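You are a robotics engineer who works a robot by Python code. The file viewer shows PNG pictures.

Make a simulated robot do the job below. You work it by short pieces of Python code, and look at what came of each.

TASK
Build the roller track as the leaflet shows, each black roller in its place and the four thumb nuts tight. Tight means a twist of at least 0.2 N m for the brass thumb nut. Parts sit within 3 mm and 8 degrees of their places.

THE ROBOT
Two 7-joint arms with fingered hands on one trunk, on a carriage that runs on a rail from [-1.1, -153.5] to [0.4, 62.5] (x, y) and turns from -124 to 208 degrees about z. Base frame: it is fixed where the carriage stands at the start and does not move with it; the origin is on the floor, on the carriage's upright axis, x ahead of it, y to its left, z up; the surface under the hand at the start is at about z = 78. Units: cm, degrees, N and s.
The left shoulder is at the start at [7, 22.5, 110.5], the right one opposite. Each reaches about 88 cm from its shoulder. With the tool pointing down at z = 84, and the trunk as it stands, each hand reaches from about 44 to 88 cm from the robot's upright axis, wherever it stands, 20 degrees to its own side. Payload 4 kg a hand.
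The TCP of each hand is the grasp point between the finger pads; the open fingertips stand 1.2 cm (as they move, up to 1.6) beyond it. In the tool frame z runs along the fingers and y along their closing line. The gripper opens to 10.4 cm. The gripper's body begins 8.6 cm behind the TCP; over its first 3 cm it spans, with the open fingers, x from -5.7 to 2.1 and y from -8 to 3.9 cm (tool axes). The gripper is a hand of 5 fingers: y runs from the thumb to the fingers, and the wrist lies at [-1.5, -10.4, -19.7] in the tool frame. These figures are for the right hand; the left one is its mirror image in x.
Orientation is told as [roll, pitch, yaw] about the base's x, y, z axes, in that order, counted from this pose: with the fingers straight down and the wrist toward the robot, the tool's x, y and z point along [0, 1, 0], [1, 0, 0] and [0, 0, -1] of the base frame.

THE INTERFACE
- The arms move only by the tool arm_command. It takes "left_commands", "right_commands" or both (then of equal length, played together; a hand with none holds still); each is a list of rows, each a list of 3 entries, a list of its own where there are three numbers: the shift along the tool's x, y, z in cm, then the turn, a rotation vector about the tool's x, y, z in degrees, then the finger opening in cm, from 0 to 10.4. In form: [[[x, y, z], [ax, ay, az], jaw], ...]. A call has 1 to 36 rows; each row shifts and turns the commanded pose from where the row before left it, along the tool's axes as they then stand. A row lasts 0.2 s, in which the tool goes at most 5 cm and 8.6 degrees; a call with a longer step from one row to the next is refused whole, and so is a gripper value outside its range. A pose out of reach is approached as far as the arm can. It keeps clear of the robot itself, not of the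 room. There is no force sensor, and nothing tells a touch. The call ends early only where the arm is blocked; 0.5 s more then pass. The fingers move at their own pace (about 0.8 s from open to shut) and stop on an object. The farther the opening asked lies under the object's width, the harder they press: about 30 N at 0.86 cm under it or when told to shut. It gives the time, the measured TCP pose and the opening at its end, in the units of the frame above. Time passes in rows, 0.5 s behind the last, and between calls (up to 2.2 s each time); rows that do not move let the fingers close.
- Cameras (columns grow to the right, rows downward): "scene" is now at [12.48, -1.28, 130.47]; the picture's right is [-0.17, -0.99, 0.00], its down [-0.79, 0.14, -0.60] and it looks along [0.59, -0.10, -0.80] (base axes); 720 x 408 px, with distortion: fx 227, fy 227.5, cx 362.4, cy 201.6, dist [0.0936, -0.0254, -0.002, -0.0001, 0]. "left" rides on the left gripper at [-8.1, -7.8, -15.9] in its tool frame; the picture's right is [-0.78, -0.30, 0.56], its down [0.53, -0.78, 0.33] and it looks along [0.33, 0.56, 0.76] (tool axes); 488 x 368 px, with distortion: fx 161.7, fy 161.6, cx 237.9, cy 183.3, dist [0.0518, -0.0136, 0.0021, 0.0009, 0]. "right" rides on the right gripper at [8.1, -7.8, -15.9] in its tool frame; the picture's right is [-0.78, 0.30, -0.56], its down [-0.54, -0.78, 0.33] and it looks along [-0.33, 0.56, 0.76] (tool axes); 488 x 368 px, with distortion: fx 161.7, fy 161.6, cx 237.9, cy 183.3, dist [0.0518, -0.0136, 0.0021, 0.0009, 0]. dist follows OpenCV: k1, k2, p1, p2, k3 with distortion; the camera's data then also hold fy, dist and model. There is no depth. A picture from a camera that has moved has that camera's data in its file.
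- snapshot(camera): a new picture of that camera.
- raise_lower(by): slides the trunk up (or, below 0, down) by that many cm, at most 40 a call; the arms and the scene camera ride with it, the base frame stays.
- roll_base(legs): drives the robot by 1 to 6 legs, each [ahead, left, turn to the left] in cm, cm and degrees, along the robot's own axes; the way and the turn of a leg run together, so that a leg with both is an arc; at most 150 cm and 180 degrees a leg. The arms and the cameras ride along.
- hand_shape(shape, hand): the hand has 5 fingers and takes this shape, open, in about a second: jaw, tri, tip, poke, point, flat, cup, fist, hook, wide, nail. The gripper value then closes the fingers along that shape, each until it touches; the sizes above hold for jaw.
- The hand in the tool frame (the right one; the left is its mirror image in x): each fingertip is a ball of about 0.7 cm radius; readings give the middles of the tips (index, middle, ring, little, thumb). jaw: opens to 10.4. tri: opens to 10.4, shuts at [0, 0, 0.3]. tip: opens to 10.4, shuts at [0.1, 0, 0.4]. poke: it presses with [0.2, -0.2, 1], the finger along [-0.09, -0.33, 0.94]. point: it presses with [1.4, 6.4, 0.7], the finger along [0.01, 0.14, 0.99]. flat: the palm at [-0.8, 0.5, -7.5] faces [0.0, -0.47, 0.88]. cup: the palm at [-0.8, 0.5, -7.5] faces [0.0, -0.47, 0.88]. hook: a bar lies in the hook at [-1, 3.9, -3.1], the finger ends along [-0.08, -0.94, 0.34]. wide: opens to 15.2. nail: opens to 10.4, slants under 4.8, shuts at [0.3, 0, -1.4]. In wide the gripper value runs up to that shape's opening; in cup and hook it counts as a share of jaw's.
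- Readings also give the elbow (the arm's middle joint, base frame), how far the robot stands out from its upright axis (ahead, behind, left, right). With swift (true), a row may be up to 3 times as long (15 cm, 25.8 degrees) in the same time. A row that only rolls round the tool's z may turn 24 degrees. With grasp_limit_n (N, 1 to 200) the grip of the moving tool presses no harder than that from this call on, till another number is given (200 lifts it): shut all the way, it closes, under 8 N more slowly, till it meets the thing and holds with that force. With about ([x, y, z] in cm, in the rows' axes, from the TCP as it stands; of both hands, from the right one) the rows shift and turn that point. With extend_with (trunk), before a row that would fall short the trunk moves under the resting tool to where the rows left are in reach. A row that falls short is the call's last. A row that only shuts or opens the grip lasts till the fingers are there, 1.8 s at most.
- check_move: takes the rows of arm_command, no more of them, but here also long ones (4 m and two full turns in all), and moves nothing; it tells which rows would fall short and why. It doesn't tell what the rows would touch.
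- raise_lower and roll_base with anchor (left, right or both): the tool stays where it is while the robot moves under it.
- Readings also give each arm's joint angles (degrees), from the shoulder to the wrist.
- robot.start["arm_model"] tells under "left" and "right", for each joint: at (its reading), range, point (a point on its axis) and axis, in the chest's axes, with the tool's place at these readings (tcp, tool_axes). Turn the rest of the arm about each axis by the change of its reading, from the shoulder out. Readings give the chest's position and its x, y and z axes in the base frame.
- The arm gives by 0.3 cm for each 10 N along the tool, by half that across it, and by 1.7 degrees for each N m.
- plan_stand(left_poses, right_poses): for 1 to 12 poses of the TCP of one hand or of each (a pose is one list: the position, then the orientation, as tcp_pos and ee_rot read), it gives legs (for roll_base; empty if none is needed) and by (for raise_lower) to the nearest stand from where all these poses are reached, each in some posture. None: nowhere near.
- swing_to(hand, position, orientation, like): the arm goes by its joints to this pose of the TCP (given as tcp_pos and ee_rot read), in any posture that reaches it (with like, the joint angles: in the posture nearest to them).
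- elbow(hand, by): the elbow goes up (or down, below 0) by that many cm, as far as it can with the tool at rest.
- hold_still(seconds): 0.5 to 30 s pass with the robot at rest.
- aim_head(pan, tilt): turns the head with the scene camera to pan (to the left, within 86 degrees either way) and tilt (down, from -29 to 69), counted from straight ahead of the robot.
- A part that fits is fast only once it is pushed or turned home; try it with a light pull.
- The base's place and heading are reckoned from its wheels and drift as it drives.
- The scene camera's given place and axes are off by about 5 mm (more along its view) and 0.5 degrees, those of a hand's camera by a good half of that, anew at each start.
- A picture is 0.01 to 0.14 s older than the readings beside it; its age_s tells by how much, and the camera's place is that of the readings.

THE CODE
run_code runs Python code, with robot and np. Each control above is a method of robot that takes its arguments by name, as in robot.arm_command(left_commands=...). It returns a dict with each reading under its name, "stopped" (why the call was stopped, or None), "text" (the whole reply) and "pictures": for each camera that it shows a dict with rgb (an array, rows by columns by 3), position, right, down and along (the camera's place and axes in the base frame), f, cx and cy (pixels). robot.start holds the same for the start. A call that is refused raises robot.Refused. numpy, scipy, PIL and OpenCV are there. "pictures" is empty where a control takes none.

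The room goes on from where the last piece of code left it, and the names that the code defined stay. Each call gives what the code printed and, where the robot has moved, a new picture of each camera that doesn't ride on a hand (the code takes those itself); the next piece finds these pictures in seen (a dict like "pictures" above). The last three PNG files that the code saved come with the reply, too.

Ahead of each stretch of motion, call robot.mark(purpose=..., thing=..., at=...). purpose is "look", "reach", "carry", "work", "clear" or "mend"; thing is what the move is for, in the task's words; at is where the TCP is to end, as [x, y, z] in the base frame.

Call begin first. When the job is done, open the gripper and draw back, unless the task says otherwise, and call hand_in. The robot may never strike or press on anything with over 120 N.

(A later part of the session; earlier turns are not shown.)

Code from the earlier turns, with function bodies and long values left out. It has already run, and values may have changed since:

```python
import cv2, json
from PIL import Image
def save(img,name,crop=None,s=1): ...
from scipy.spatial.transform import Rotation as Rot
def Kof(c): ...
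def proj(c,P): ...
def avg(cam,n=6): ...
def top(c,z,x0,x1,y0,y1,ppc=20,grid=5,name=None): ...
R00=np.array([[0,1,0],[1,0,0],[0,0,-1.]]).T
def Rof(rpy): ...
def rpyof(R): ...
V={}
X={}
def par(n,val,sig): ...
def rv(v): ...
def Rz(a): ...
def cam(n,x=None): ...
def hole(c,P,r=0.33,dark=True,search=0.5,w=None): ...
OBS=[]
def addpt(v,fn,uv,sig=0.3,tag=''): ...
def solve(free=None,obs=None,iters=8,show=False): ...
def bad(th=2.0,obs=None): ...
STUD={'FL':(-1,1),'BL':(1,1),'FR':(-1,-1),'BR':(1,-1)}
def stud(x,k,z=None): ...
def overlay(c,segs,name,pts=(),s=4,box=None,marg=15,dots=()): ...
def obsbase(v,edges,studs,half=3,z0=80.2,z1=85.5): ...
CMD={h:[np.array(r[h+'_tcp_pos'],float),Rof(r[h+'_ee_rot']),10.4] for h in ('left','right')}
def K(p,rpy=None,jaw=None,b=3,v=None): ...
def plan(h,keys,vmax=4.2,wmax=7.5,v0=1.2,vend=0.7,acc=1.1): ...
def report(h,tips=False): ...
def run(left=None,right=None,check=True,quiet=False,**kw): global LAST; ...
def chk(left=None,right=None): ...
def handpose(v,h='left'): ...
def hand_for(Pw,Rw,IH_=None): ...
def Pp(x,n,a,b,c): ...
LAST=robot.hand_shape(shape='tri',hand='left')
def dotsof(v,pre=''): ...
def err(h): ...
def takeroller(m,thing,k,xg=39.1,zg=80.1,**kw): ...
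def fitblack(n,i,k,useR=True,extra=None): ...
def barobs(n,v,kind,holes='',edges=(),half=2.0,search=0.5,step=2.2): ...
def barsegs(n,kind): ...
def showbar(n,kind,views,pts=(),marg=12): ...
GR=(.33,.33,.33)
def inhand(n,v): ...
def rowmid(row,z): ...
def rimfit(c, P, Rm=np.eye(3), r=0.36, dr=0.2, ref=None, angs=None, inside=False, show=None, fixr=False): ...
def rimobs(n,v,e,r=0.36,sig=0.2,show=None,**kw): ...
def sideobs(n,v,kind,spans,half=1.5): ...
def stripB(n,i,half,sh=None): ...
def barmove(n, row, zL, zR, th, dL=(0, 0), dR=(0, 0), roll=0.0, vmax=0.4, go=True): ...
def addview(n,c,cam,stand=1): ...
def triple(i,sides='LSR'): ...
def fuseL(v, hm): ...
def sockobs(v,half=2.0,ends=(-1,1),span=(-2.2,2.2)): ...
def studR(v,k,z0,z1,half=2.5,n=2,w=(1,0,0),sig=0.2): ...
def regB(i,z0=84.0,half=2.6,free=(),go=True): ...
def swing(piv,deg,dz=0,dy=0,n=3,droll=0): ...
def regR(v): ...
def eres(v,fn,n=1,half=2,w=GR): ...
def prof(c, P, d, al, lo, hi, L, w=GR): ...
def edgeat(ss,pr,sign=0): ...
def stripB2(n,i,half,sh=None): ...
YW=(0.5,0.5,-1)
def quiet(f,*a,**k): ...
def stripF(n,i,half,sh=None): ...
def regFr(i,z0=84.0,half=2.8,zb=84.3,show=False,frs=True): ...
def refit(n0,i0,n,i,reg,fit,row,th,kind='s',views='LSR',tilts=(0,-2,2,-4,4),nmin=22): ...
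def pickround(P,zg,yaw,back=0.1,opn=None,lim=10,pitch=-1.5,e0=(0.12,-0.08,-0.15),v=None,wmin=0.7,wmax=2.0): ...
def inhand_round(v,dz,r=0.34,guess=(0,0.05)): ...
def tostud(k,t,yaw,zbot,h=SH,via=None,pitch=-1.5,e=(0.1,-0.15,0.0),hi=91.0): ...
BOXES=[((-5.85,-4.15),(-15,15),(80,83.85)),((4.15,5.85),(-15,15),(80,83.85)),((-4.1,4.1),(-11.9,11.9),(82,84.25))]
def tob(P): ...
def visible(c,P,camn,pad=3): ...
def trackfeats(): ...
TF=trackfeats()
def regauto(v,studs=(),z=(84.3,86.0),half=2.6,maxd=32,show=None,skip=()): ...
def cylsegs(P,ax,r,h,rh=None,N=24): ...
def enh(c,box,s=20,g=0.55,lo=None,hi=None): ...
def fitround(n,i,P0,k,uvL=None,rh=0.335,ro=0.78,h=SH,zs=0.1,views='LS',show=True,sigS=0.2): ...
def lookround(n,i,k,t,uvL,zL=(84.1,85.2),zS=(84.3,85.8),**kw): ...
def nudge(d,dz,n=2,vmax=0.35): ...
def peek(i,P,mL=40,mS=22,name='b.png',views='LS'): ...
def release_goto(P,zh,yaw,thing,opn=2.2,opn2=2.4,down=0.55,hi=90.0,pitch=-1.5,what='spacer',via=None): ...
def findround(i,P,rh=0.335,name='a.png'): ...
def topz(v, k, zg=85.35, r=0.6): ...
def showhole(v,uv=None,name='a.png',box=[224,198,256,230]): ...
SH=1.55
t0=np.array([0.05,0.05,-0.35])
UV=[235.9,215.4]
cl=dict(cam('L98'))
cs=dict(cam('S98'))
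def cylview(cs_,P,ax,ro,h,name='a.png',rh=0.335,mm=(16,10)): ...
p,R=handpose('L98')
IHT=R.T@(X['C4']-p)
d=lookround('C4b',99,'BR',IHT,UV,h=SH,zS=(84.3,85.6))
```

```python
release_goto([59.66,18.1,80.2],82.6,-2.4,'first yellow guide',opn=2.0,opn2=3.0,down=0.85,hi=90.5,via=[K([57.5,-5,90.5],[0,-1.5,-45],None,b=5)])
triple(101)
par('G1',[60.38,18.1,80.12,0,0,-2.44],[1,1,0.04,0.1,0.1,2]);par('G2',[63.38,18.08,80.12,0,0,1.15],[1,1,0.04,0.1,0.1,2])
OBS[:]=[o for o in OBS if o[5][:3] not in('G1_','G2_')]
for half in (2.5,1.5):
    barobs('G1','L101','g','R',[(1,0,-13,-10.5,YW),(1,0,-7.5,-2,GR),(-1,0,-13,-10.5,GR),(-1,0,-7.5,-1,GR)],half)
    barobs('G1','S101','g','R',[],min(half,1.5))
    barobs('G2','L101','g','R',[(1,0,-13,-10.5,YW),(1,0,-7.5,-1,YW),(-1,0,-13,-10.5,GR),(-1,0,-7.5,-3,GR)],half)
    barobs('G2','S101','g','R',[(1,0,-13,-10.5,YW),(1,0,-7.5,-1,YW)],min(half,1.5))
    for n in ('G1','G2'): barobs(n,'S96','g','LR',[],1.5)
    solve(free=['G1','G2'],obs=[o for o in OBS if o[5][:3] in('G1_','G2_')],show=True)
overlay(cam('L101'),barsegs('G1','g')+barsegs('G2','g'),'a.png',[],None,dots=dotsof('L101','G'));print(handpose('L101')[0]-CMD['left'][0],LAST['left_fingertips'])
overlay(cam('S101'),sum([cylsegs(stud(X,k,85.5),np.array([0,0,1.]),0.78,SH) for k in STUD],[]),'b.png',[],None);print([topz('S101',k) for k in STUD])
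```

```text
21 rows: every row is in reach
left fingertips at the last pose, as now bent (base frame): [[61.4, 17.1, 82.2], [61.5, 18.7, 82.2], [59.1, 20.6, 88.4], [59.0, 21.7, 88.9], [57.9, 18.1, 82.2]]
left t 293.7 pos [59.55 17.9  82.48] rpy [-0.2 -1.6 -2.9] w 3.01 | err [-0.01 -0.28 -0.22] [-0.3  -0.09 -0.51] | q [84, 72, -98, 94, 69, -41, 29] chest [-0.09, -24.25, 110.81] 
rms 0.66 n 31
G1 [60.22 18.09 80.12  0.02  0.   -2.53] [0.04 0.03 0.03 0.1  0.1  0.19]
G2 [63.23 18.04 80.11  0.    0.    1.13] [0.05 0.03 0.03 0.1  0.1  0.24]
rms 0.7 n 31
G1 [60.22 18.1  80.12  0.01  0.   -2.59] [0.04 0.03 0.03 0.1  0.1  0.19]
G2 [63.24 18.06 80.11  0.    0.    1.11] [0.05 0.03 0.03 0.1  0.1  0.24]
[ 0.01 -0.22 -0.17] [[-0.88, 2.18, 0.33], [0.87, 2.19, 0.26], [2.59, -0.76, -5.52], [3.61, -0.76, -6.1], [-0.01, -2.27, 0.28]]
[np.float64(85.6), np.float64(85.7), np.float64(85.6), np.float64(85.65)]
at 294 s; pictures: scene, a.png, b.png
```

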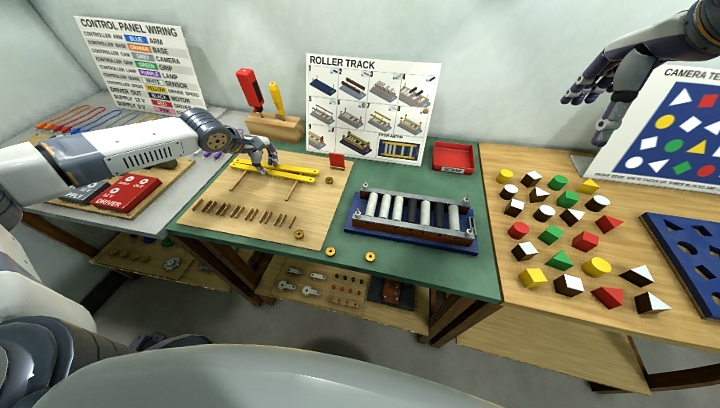

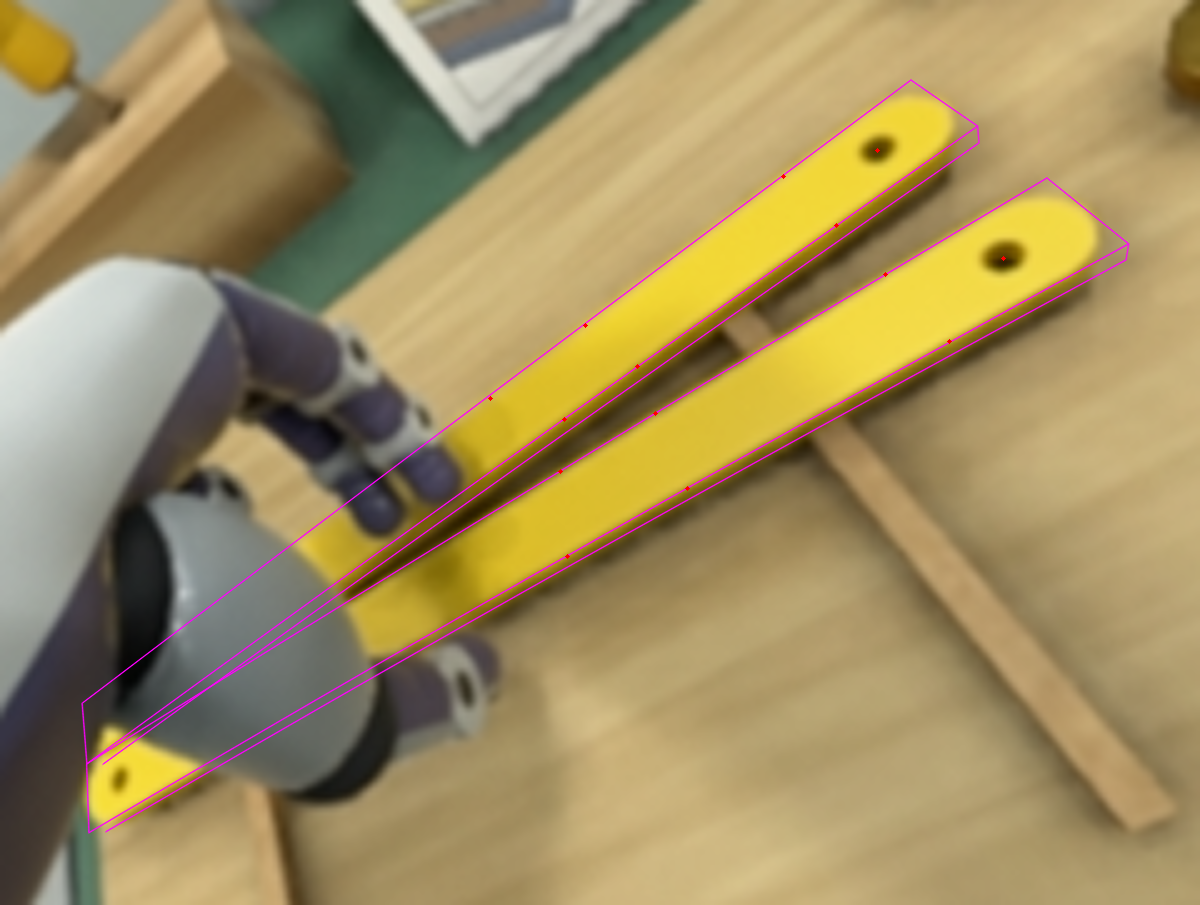

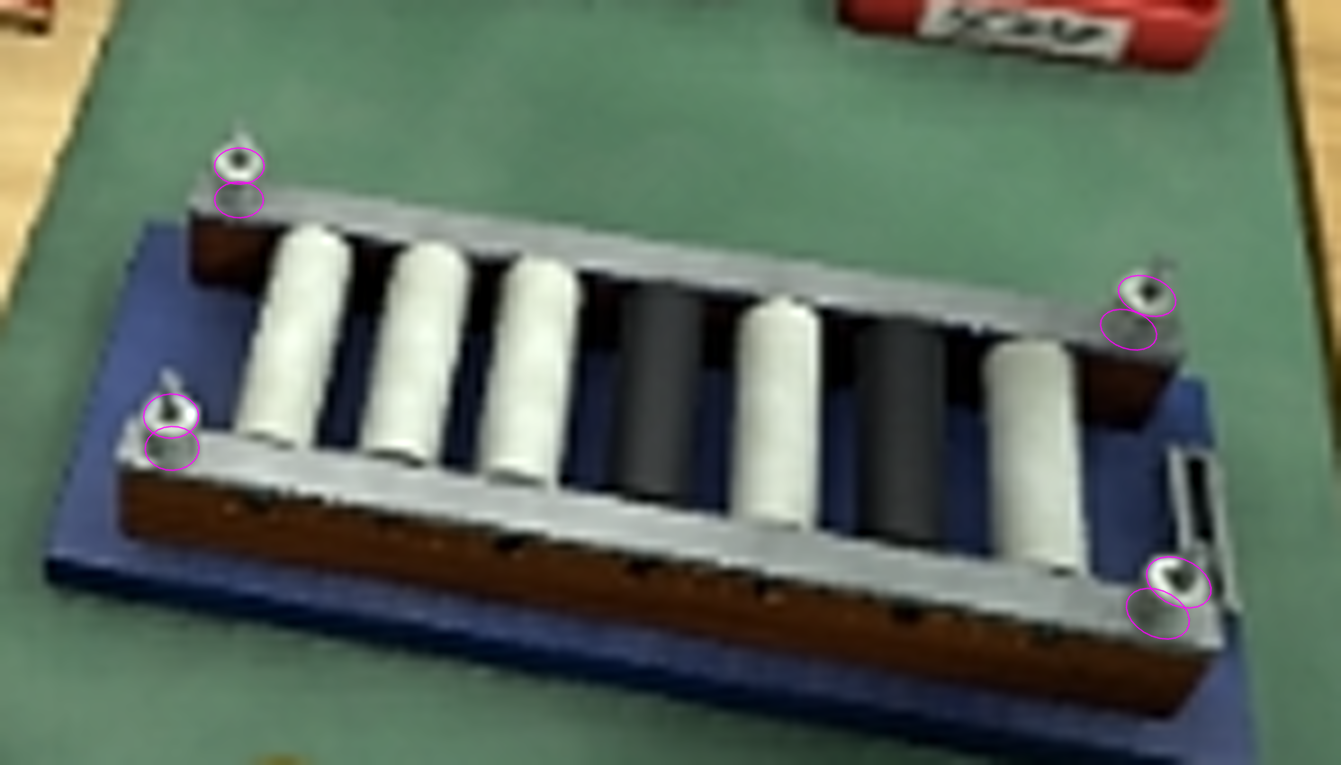

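```python
e=np.array([0.06,-0.2,-0.17]);Rg=rv([0.25,0.1,0.35])@Rof([0,-1.0,-2.0])
A=np.array([59.52,18.1,80.8])-e;B=np.array([58.55,18.13,80.17])-e
ps=plan('left',[K(A+[0,0,0.8],Rg,b=0.2),K(A)],vmax=0.9,vend=0.3)
ps+=[(A+(B-A)*np.array([a,a,b]),Rg,3.0) for a,b in ((0.2,0.1),(0.5,0.35),(0.8,0.65),(1,0.9),(1,1))]
run(ps,quiet=True);report('left',True)
triple(102,'LS')
overlay(cam('L102'),barsegs('G1','g')+barsegs('G2','g'),'a.png',[],None);
```

```text
left t 295.5 pos [58.73 18.06 80.41] rpy [ 0.2 -1.  -2.1] w 2.97 | err [ 0.24 -0.27  0.07] [-0.05 -0.11 -0.45] | q [82, 72, -98, 94, 66, -40, 32] chest [-0.1, -24.25, 110.81] 
  tips [[-0.88, 2.18, 0.33], [0.78, 2.13, 0.37], [2.59, -0.76, -5.52], [3.61, -0.76, -6.1], [-0.01, -2.27, 0.28]]
at 295 s; pictures: scene, a.png
```

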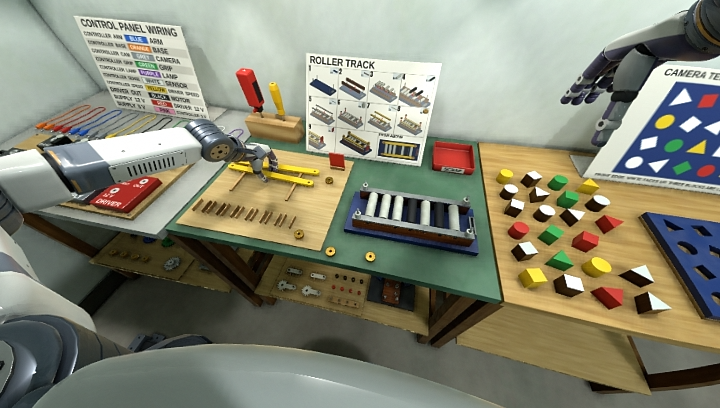

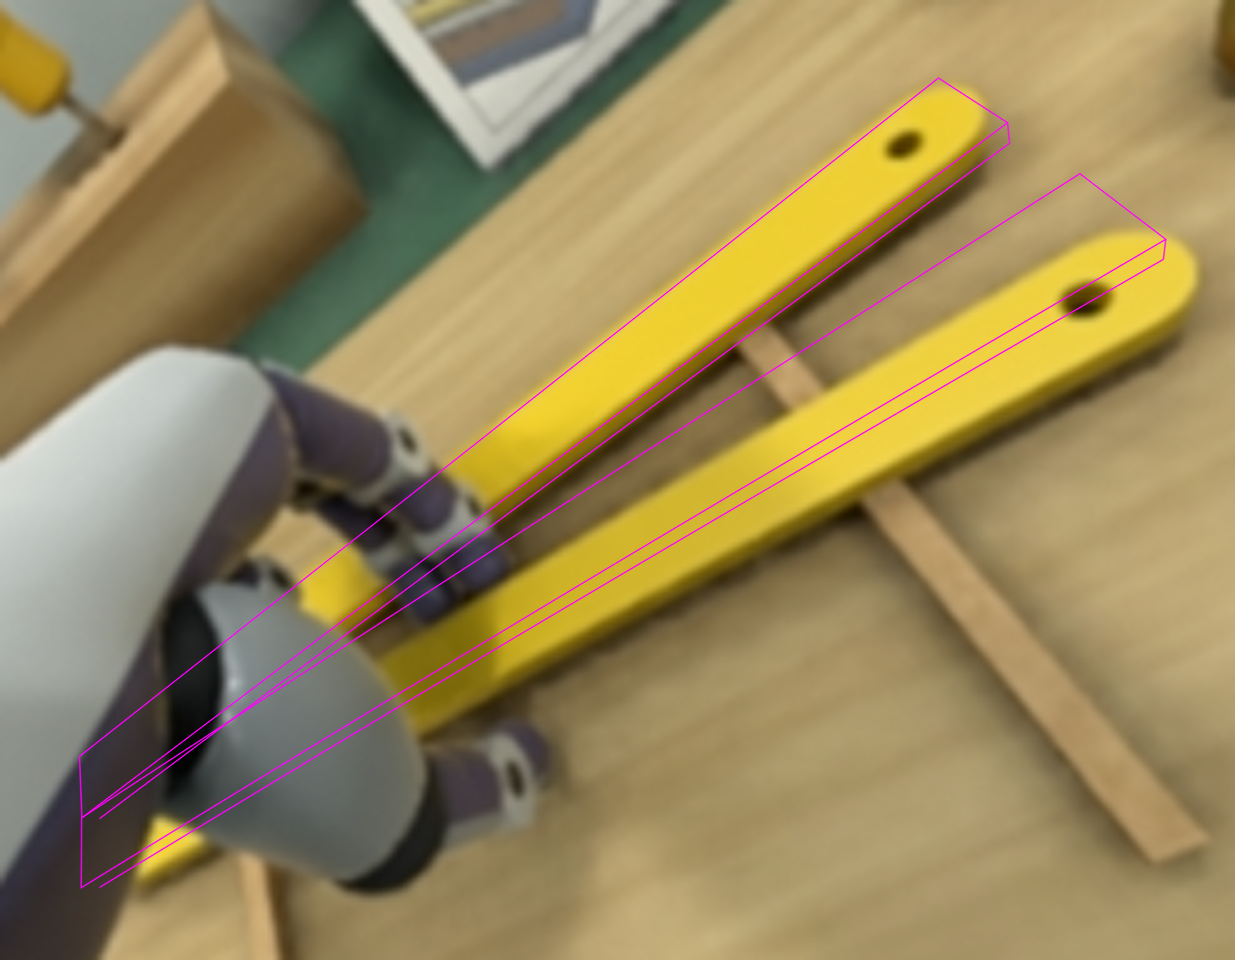

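```python
print(handpose('L102')[0])
dz=80.15-0.5*(handpose('L102')[0][2]+80.3);print(dz)
p0,R_=CMD['left'][0].copy(),CMD['left'][1]
run([(p0+[-0.05,0,dz],R_,3.0),(p0+[-0.05,0,dz],R_,0.0)],grasp_limit_n=18,quiet=True);report('left',True)
w=LAST['left_grip_width'];assert 1.4<w<2.3
robot.mark(purpose='carry',thing='first yellow guide onto the back studs',at=[56.0,-27.8,86.2])
p0=CMD['left'][0].copy()
run(plan('left',[K(p0+[0,0,3.0])],vmax=1.5,v0=0.4,acc=0.5),quiet=True);report('left',True)
triple(103,'LS');n='G1b';p,R=handpose('L103')
par(n,np.r_[p+[0,0,-0.05],0,0,-1.5],[1,1,0.3,3,3,3])
overlay(cam('L103'),barsegs(n,'g'),'a.png',[Pp(X,n,0,s*13.48,0) for s in (1,-1)],None)
overlay(cam('S103'),barsegs(n,'g'),'b.png',[Pp(X,n,0,s*13.48,0) for s in (1,-1)],None);
```

```text
[58.69 18.09 80.39]
-0.19672931021645468
left t 297.1 pos [58.68 18.12 79.95] rpy [ 0.2 -1.  -2.1] w 1.53 | err [ 0.24 -0.21 -0.19] [-0.05 -0.11 -0.45] | q [82, 72, -98, 94, 66, -39, 32] chest [-0.09, -24.24, 110.81] 
  tips [[-0.92, 1.39, 0.4], [0.85, 1.45, 0.28], [2.39, -0.6, -6.09], [3.61, -0.75, -6.73], [-0.01, -1.57, 0.32]]
left t 298.4 pos [58.68 18.19 82.95] rpy [ 0.2 -1.  -2.1] w 1.51 | err [ 0.24 -0.14 -0.19] [-0.05 -0.11 -0.45] | q [84, 73, -96, 96, 68, -43, 30] chest [-0.1, -24.24, 110.81] 
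  tips [[-0.92, 1.39, 0.4], [0.85, 1.45, 0.28], [2.47, -0.49, -6.54], [3.71, -0.66, -7.03], [-0.01, -1.57, 0.32]]
at 298 s; pictures: scene, a.png, b.png
```

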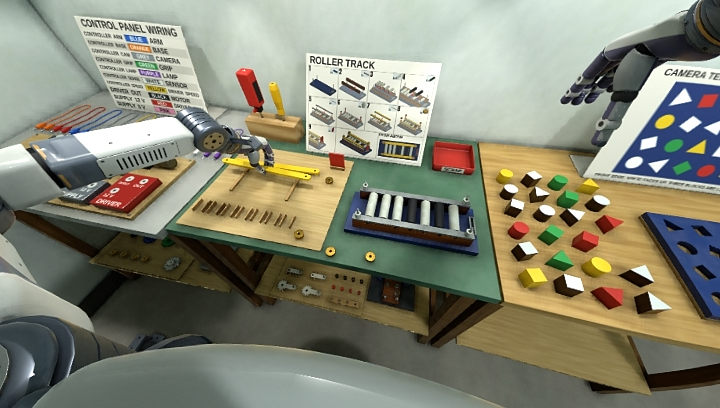

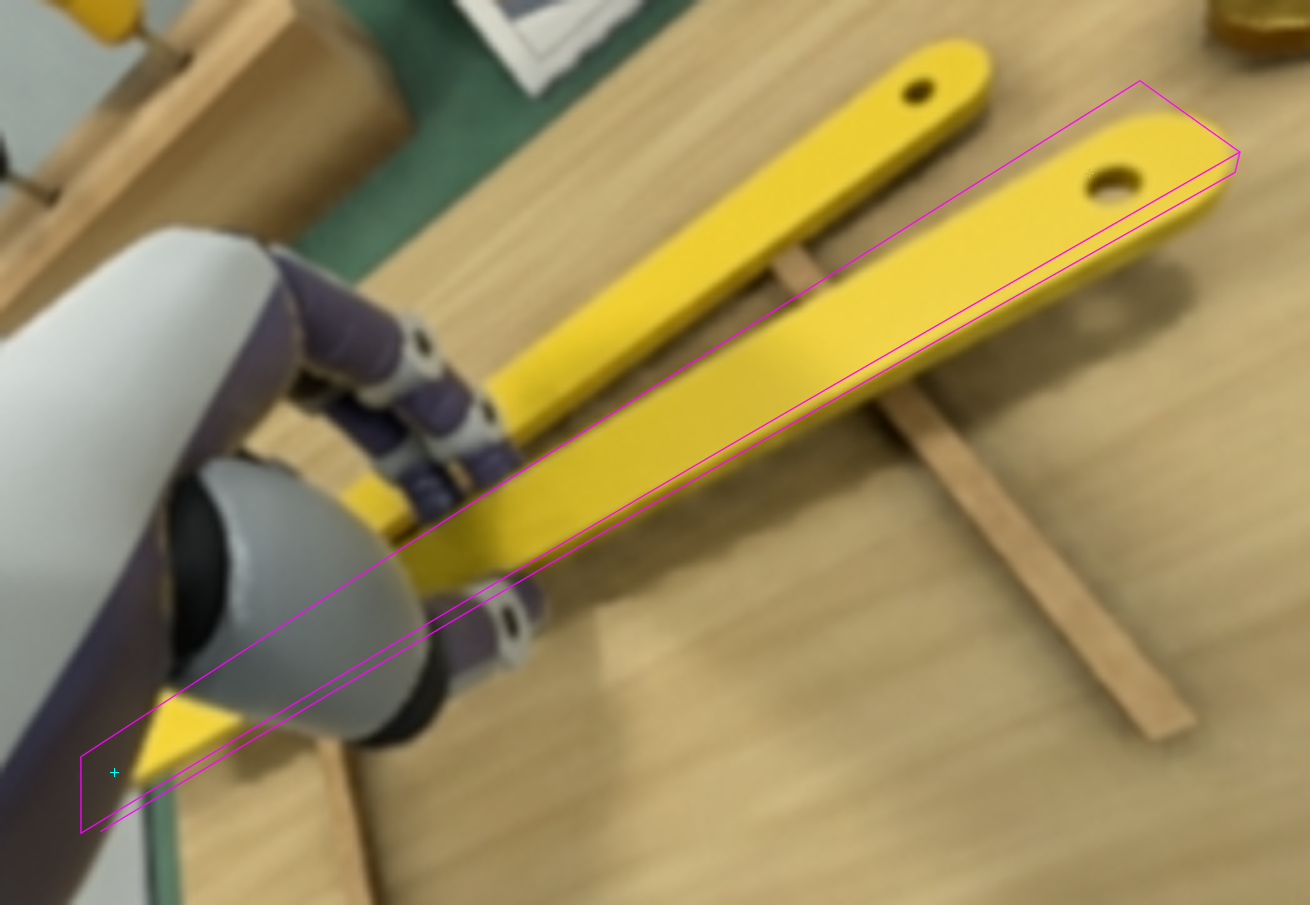

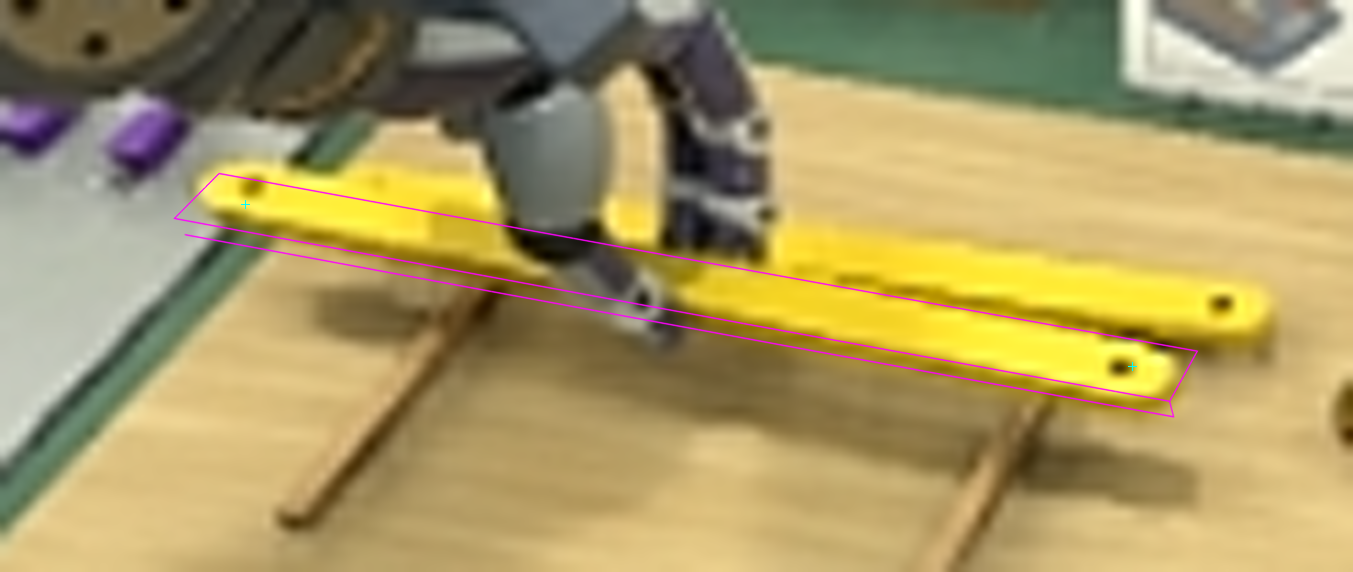

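```python
n='G1b';p,R=handpose('L103');par(n,np.r_[p+[0,0,0.1],0,0,-4.3],[1,1,0.3,3,3,3])
for half in (3,2,1.5):
    barobs(n,'L103','g','',[(1,0,-13,-3,YW),(-1,0,-13,-10.5,GR),(-1,0,-7.5,-2,GR),(-1,0,8.5,11,GR)],half,search=0.6);rimobs(n,'L103','R',r=0.34)
    barobs(n,'S103','g','LR',[],min(half,1.5),search=0.5)
    solve(free=[n],obs=[o for o in OBS if o[5].startswith(n+'_')],show=True)
IH=inhand(n,'L103');print(IH[0],Rot.from_matrix(IH[1]@R00).as_rotvec(degrees=True));showbar(n,'g',['L103'])
assert abs(IH[0][1])<0.4 and abs(IH[0][2])<0.5
IH=(np.array([IH[0][0],0.5*IH[0][1]-0.03,IH[0][2]]),IH[1])
Pw=rowmid('B',88.75);ph,Rh=hand_for(Pw,Rz(X['base'][2]),IH)
e=np.array([0.08,-0.1,-0.1]);ph=ph-e;Rh=rv([0.3,0.1,0.25])@Rh;print(rpyof(Rh))
p0=CMD['left'][0].copy()
ps=plan('left',[K([p0[0]-0.5,p0[1]-1,91.8],b=5),K([ph[0],ph[1],92],Rh,b=3),K(ph)],vmax=3.5,v0=0.6,acc=0.7,vend=0.4)
assert 'every row is in reach' in chk(ps)
run(ps)
i=104;triple(i);p,R=handpose('L104');n='G1c'
par(n,np.r_[p+R@IH[0],Rot.from_matrix(R@IH[1]).as_rotvec(degrees=True)],[.5,.5,.3,3,3,3]);print(X[n])
showbar(n,'g',['L104','S104','R104'],[stud(X,k,87.15) for k in STUD],marg=15)
```

```text
rms 0.46 n 14
G1b [58.59 18.2  83.12 -0.28  1.43 -3.77] [0.04 0.04 0.06 0.37 1.56 0.21]
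rms 0.43 n 14
G1b [58.59 18.2  83.13 -0.2   1.61 -3.72] [0.03 0.04 0.06 0.37 1.55 0.21]
rms 0.42 n 14
G1b [58.59 18.2  83.13 -0.25  1.66 -3.75] [0.03 0.04 0.06 0.36 1.54 0.21]
[ 0.03 -0.06 -0.24] [ 2.65 -0.49  1.65]
[ 0.76 -2.57  2.51]
20 rows: every row is in reach
left fingertips at the last pose, as now bent (base frame): [[57.4, -28.6, 88.3], [57.3, -26.8, 88.4], [55.1, -25.3, 95.1], [54.9, -24.2, 95.6], [54.5, -27.8, 88.2]]
left t 302.7 pos [ 55.99 -27.7   88.69] rpy [ 0.5 -2.7  2. ] w 1.5 | err [-0.   -0.06  0.07] [-0.25 -0.14 -0.53] | q [91, 14, -96, 100, 50, -84, 92] chest [-0.18, -24.23, 110.6] 
[ 55.87 -27.74  88.89   0.05  -0.04   0.36]
at 303 s; pictures: scene, a.png, b.png, c.png
```

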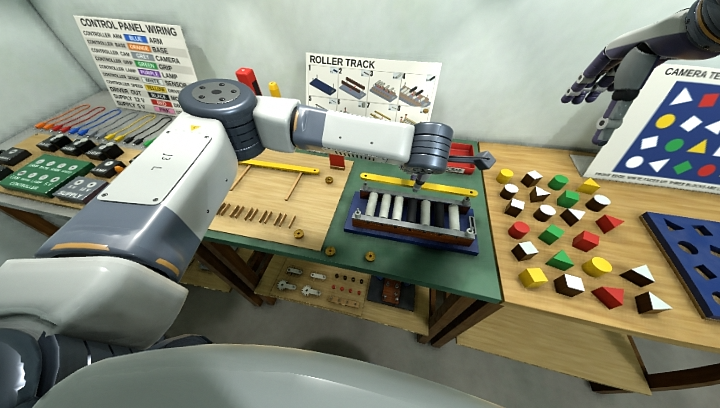

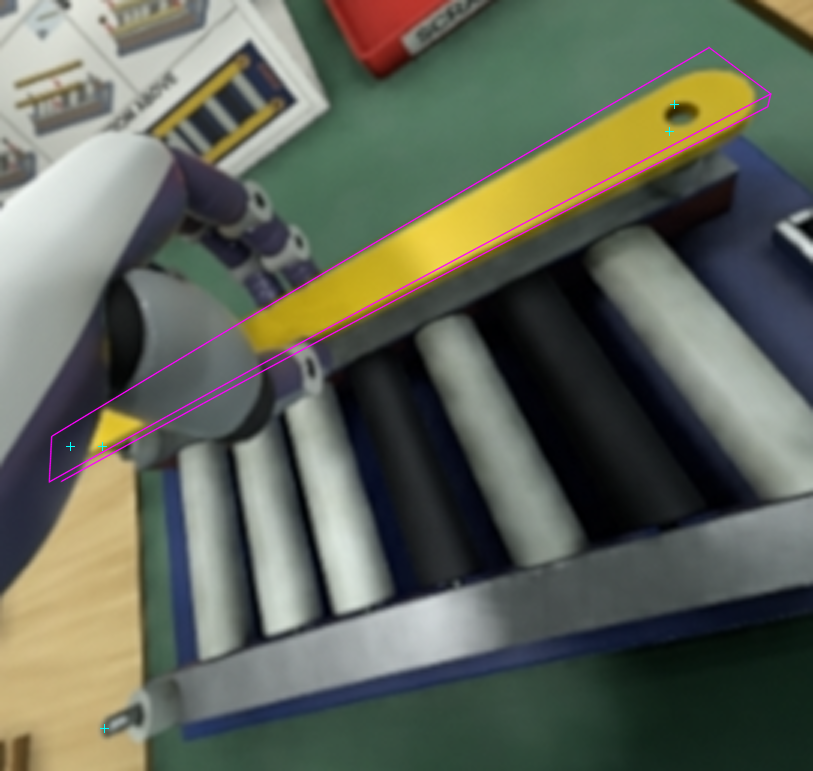

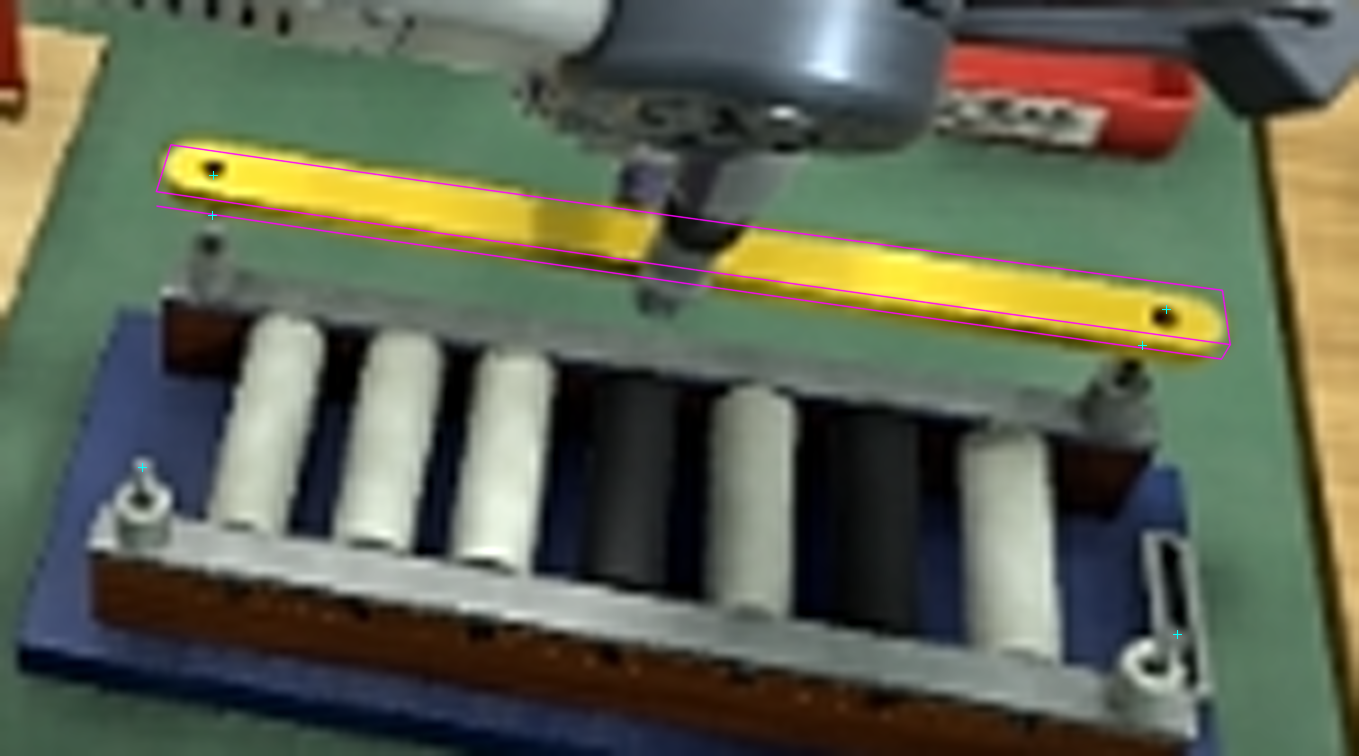

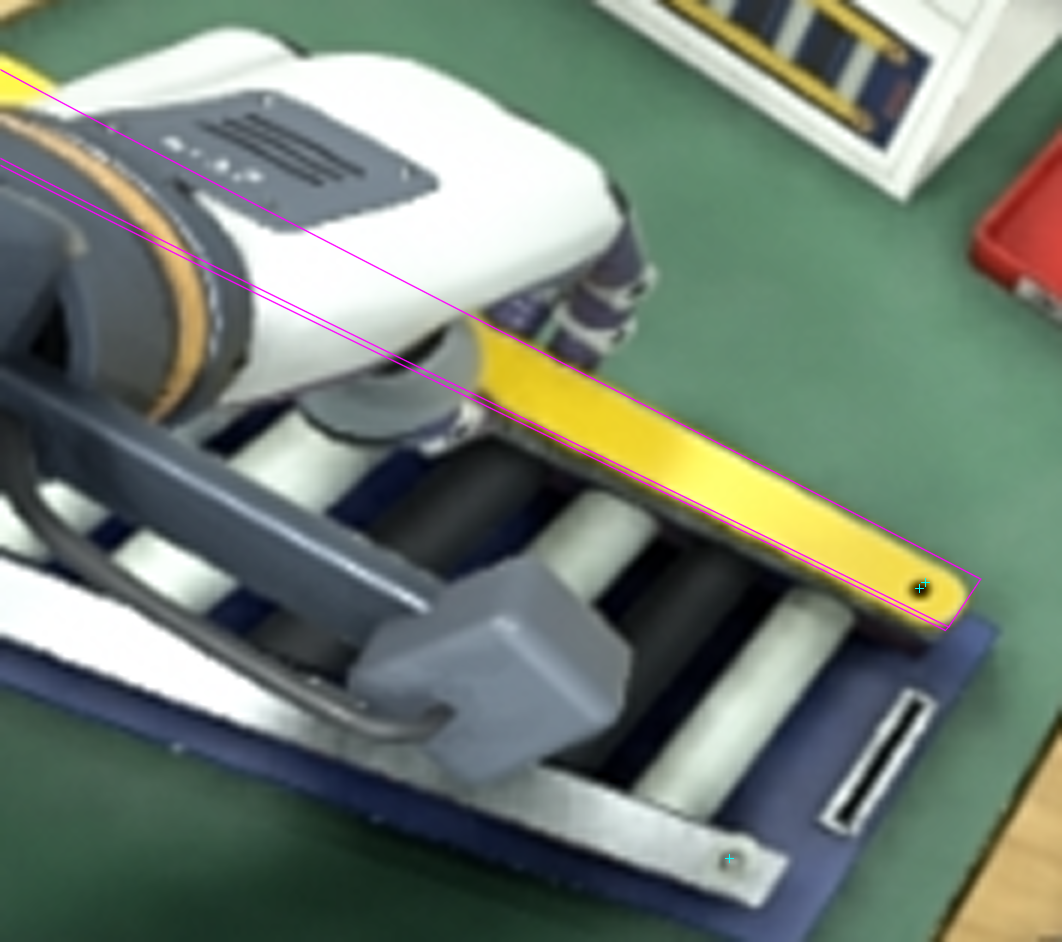

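```python
save(V['L104']['c']['rgb'],'a.png',s=3);save(V['S104']['c']['rgb'],'b.png',crop=[300,110,560,290],s=5);save(V['R104']['c']['rgb'],'c.png',s=3)
```

```text
at 303 s; pictures: a.png, b.png, c.png
```

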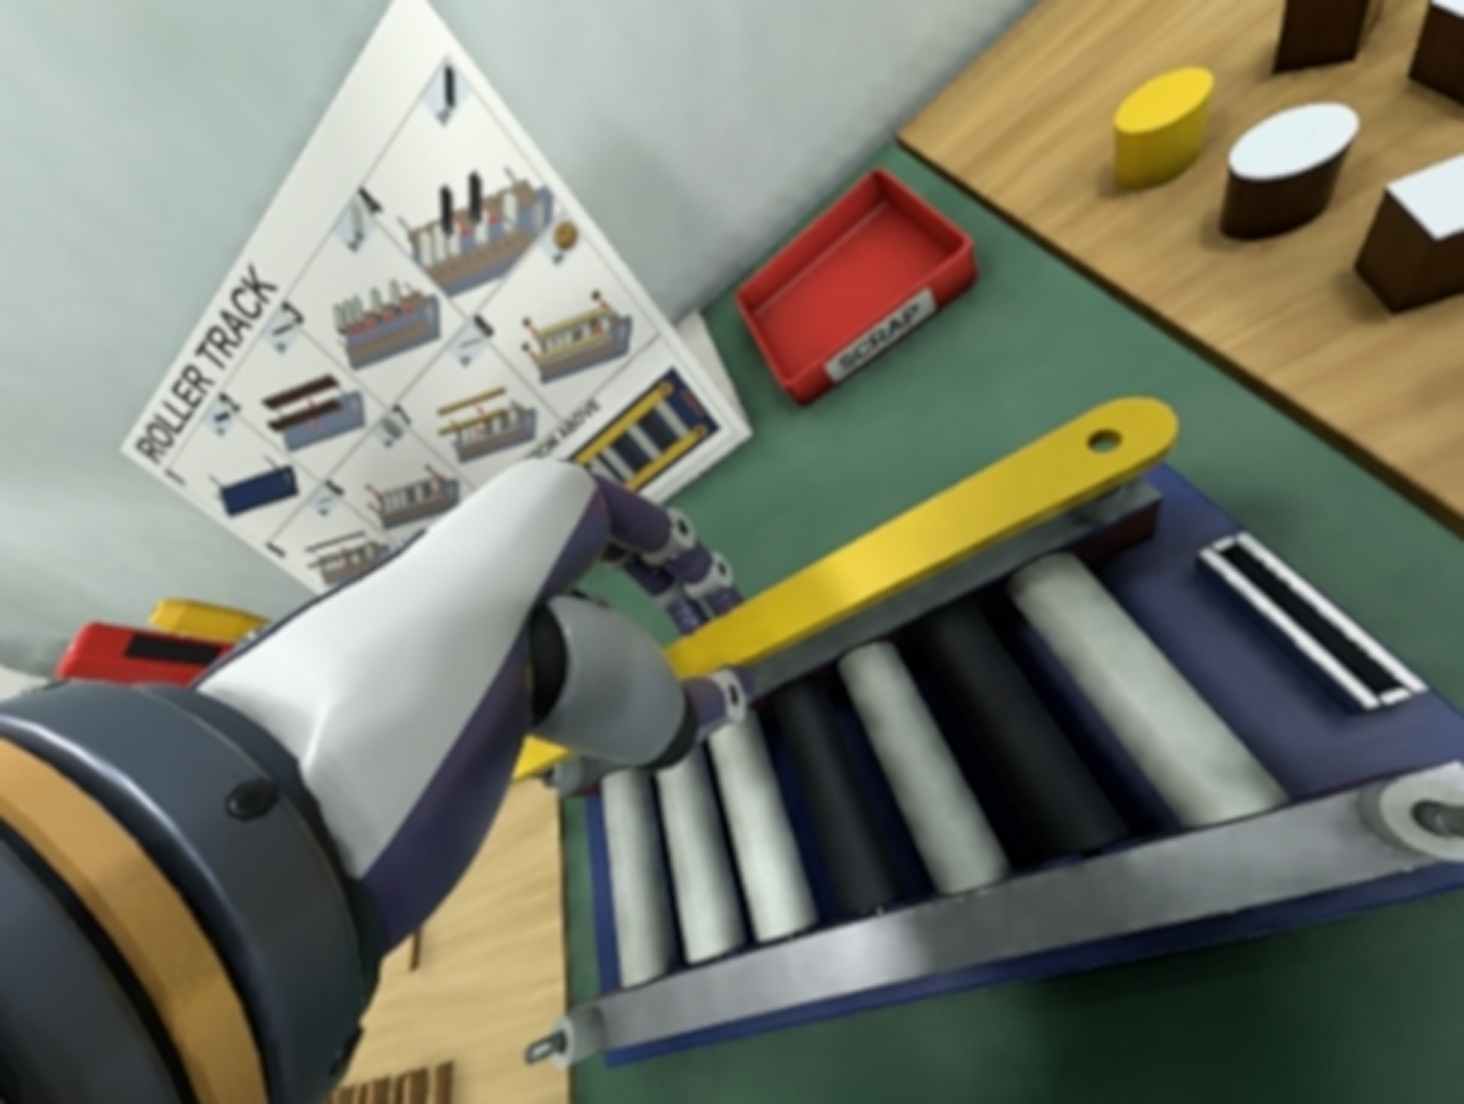

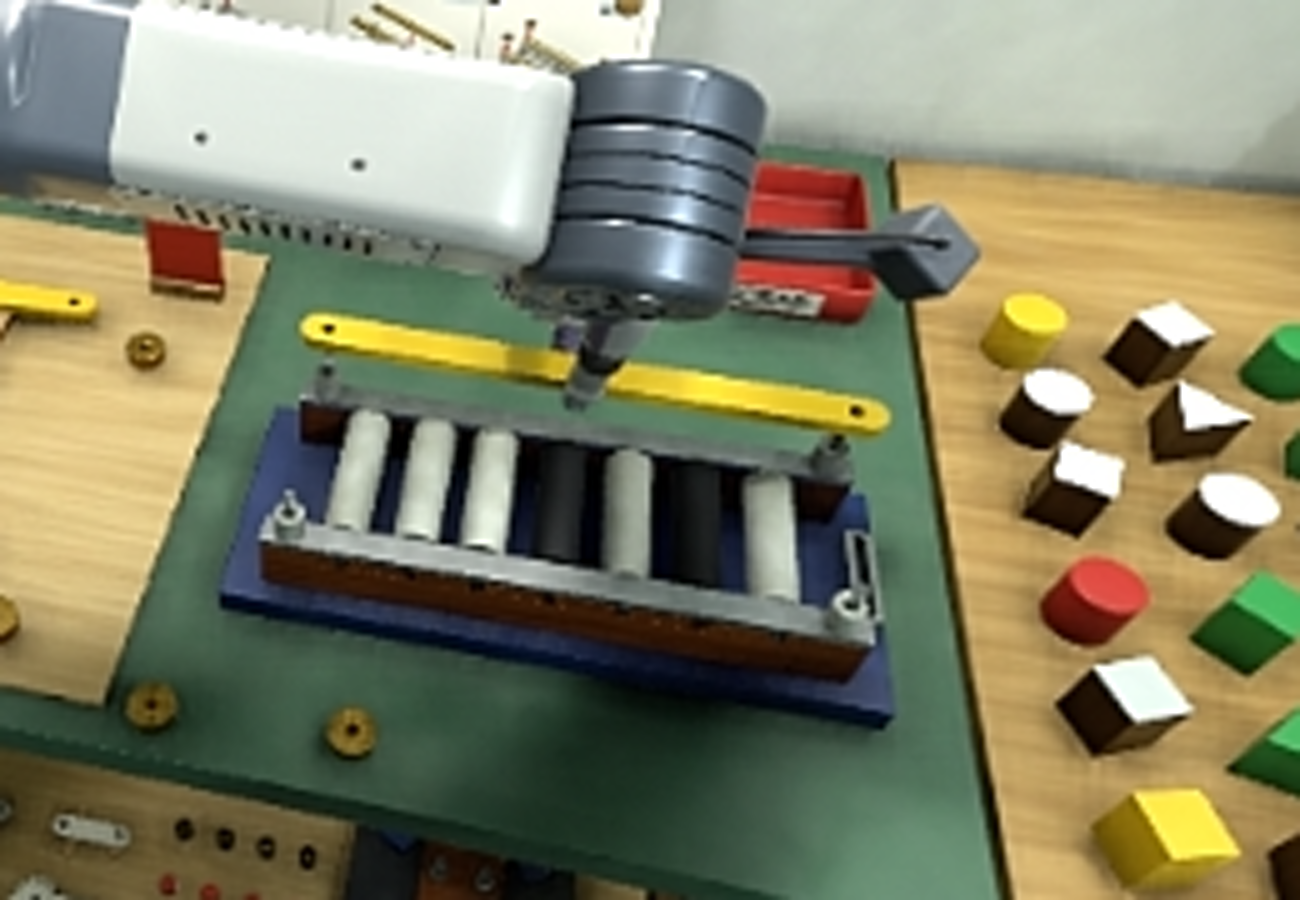

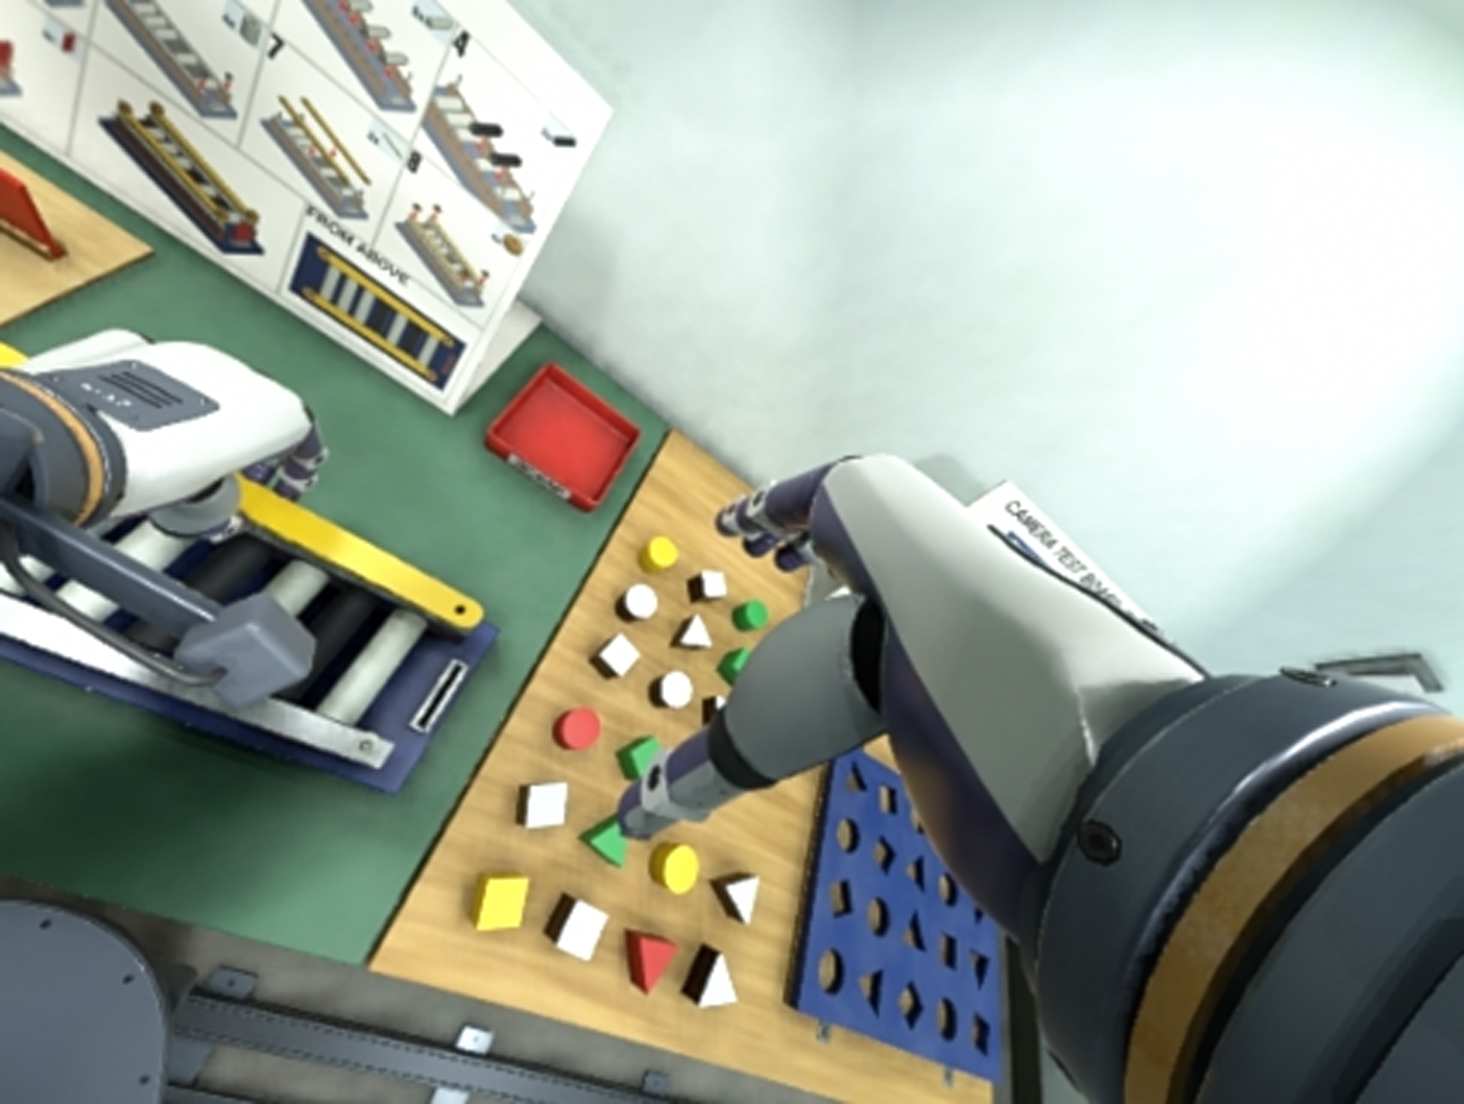

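```python
FREE=set()
BOX0=list(BOXES)
def regG(i,row='B',zb=(85.6,89.5),show=False):
    global BOXES
    u=5 if row=='B' else -5
    BOXES=list(BOX0)+[((su*4.985-0.8,su*4.985+0.8),(sv*13.48-.8,sv*13.48+.8),(83.8,85.65)) for su in (1,-1) for sv in (1,-1)]+[((u-1.4,u+1.4),(-15.3,15.3),zb)]
    l,s,r_='L%d'%i,'S%d'%i,'R%d'%i
    regauto(l,['FL'] if row=='B' else [],(86.0,86.9),show='a.png' if show else None)
    regauto(s,[],show=None)
    OBS[:]=[o for o in OBS if not(o[0]==r_ and o[5][:2]=='B_')]
    for hf in (2.6,1.6):
        OBS[:]=[o for o in OBS if not(o[0]==r_ and o[5][:2]=='B_')]
        obsbase(r_,dict(front=(0.6,0.96),right=(0.02,0.25)),[],2);sockobs(r_,1.5)
        if row=='B':
            fn=lambda x:stud(x,'FR',87.15);addpt(r_,fn,hole(cam(r_),fn(X),r=0.25,dark=False,search=0.4,w=(0,.3,.7)),0.3,'B_FRtip')
        quiet(solve,free=['v_'+r_],obs=[o for o in OBS if o[0]==r_ and o[5][:2]=='B_'])
    print(r_,X['v_'+r_]);bad(obs=[o for o in OBS if o[0]==r_ and o[5][:2]=='B_'])
    if show: overlay(cam(r_),[f[1](X) for f in TF],'c.png',[stud(X,k,87.15) for k in STUD],None,dots=dotsof(r_,'B_'))
regG(104,'B',(88.2,89),show=True)
print([ (k,X['v_'+k]) for k in ('S104','S103','S100','S99','R104') if 'v_'+k in X])
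```

```text
L104 reg n 36 med 0.57 [ 0.09  0.04 -0.1  -0.02 -0.    0.06] [('B_FL', [0.23, 0.0])]
R104 [-0.    0.07 -0.01  0.05 -0.02 -0.06]
R104 B_FRtip [-1.6  2.1]
[('S104', array([0., 0., 0., 0., 0., 0.])), ('S103', array([0., 0., 0., 0., 0., 0.])), ('S100', array([0., 0., 0., 0., 0., 0.])), ('S99', array([-0.01,  0.01, -0.01,  0.03,  0.05,  0.01])), ('R104', array([-0.  ,  0.07, -0.01,  0.05, -0.02, -0.06]))]
at 303 s; pictures: a.png, c.png
```

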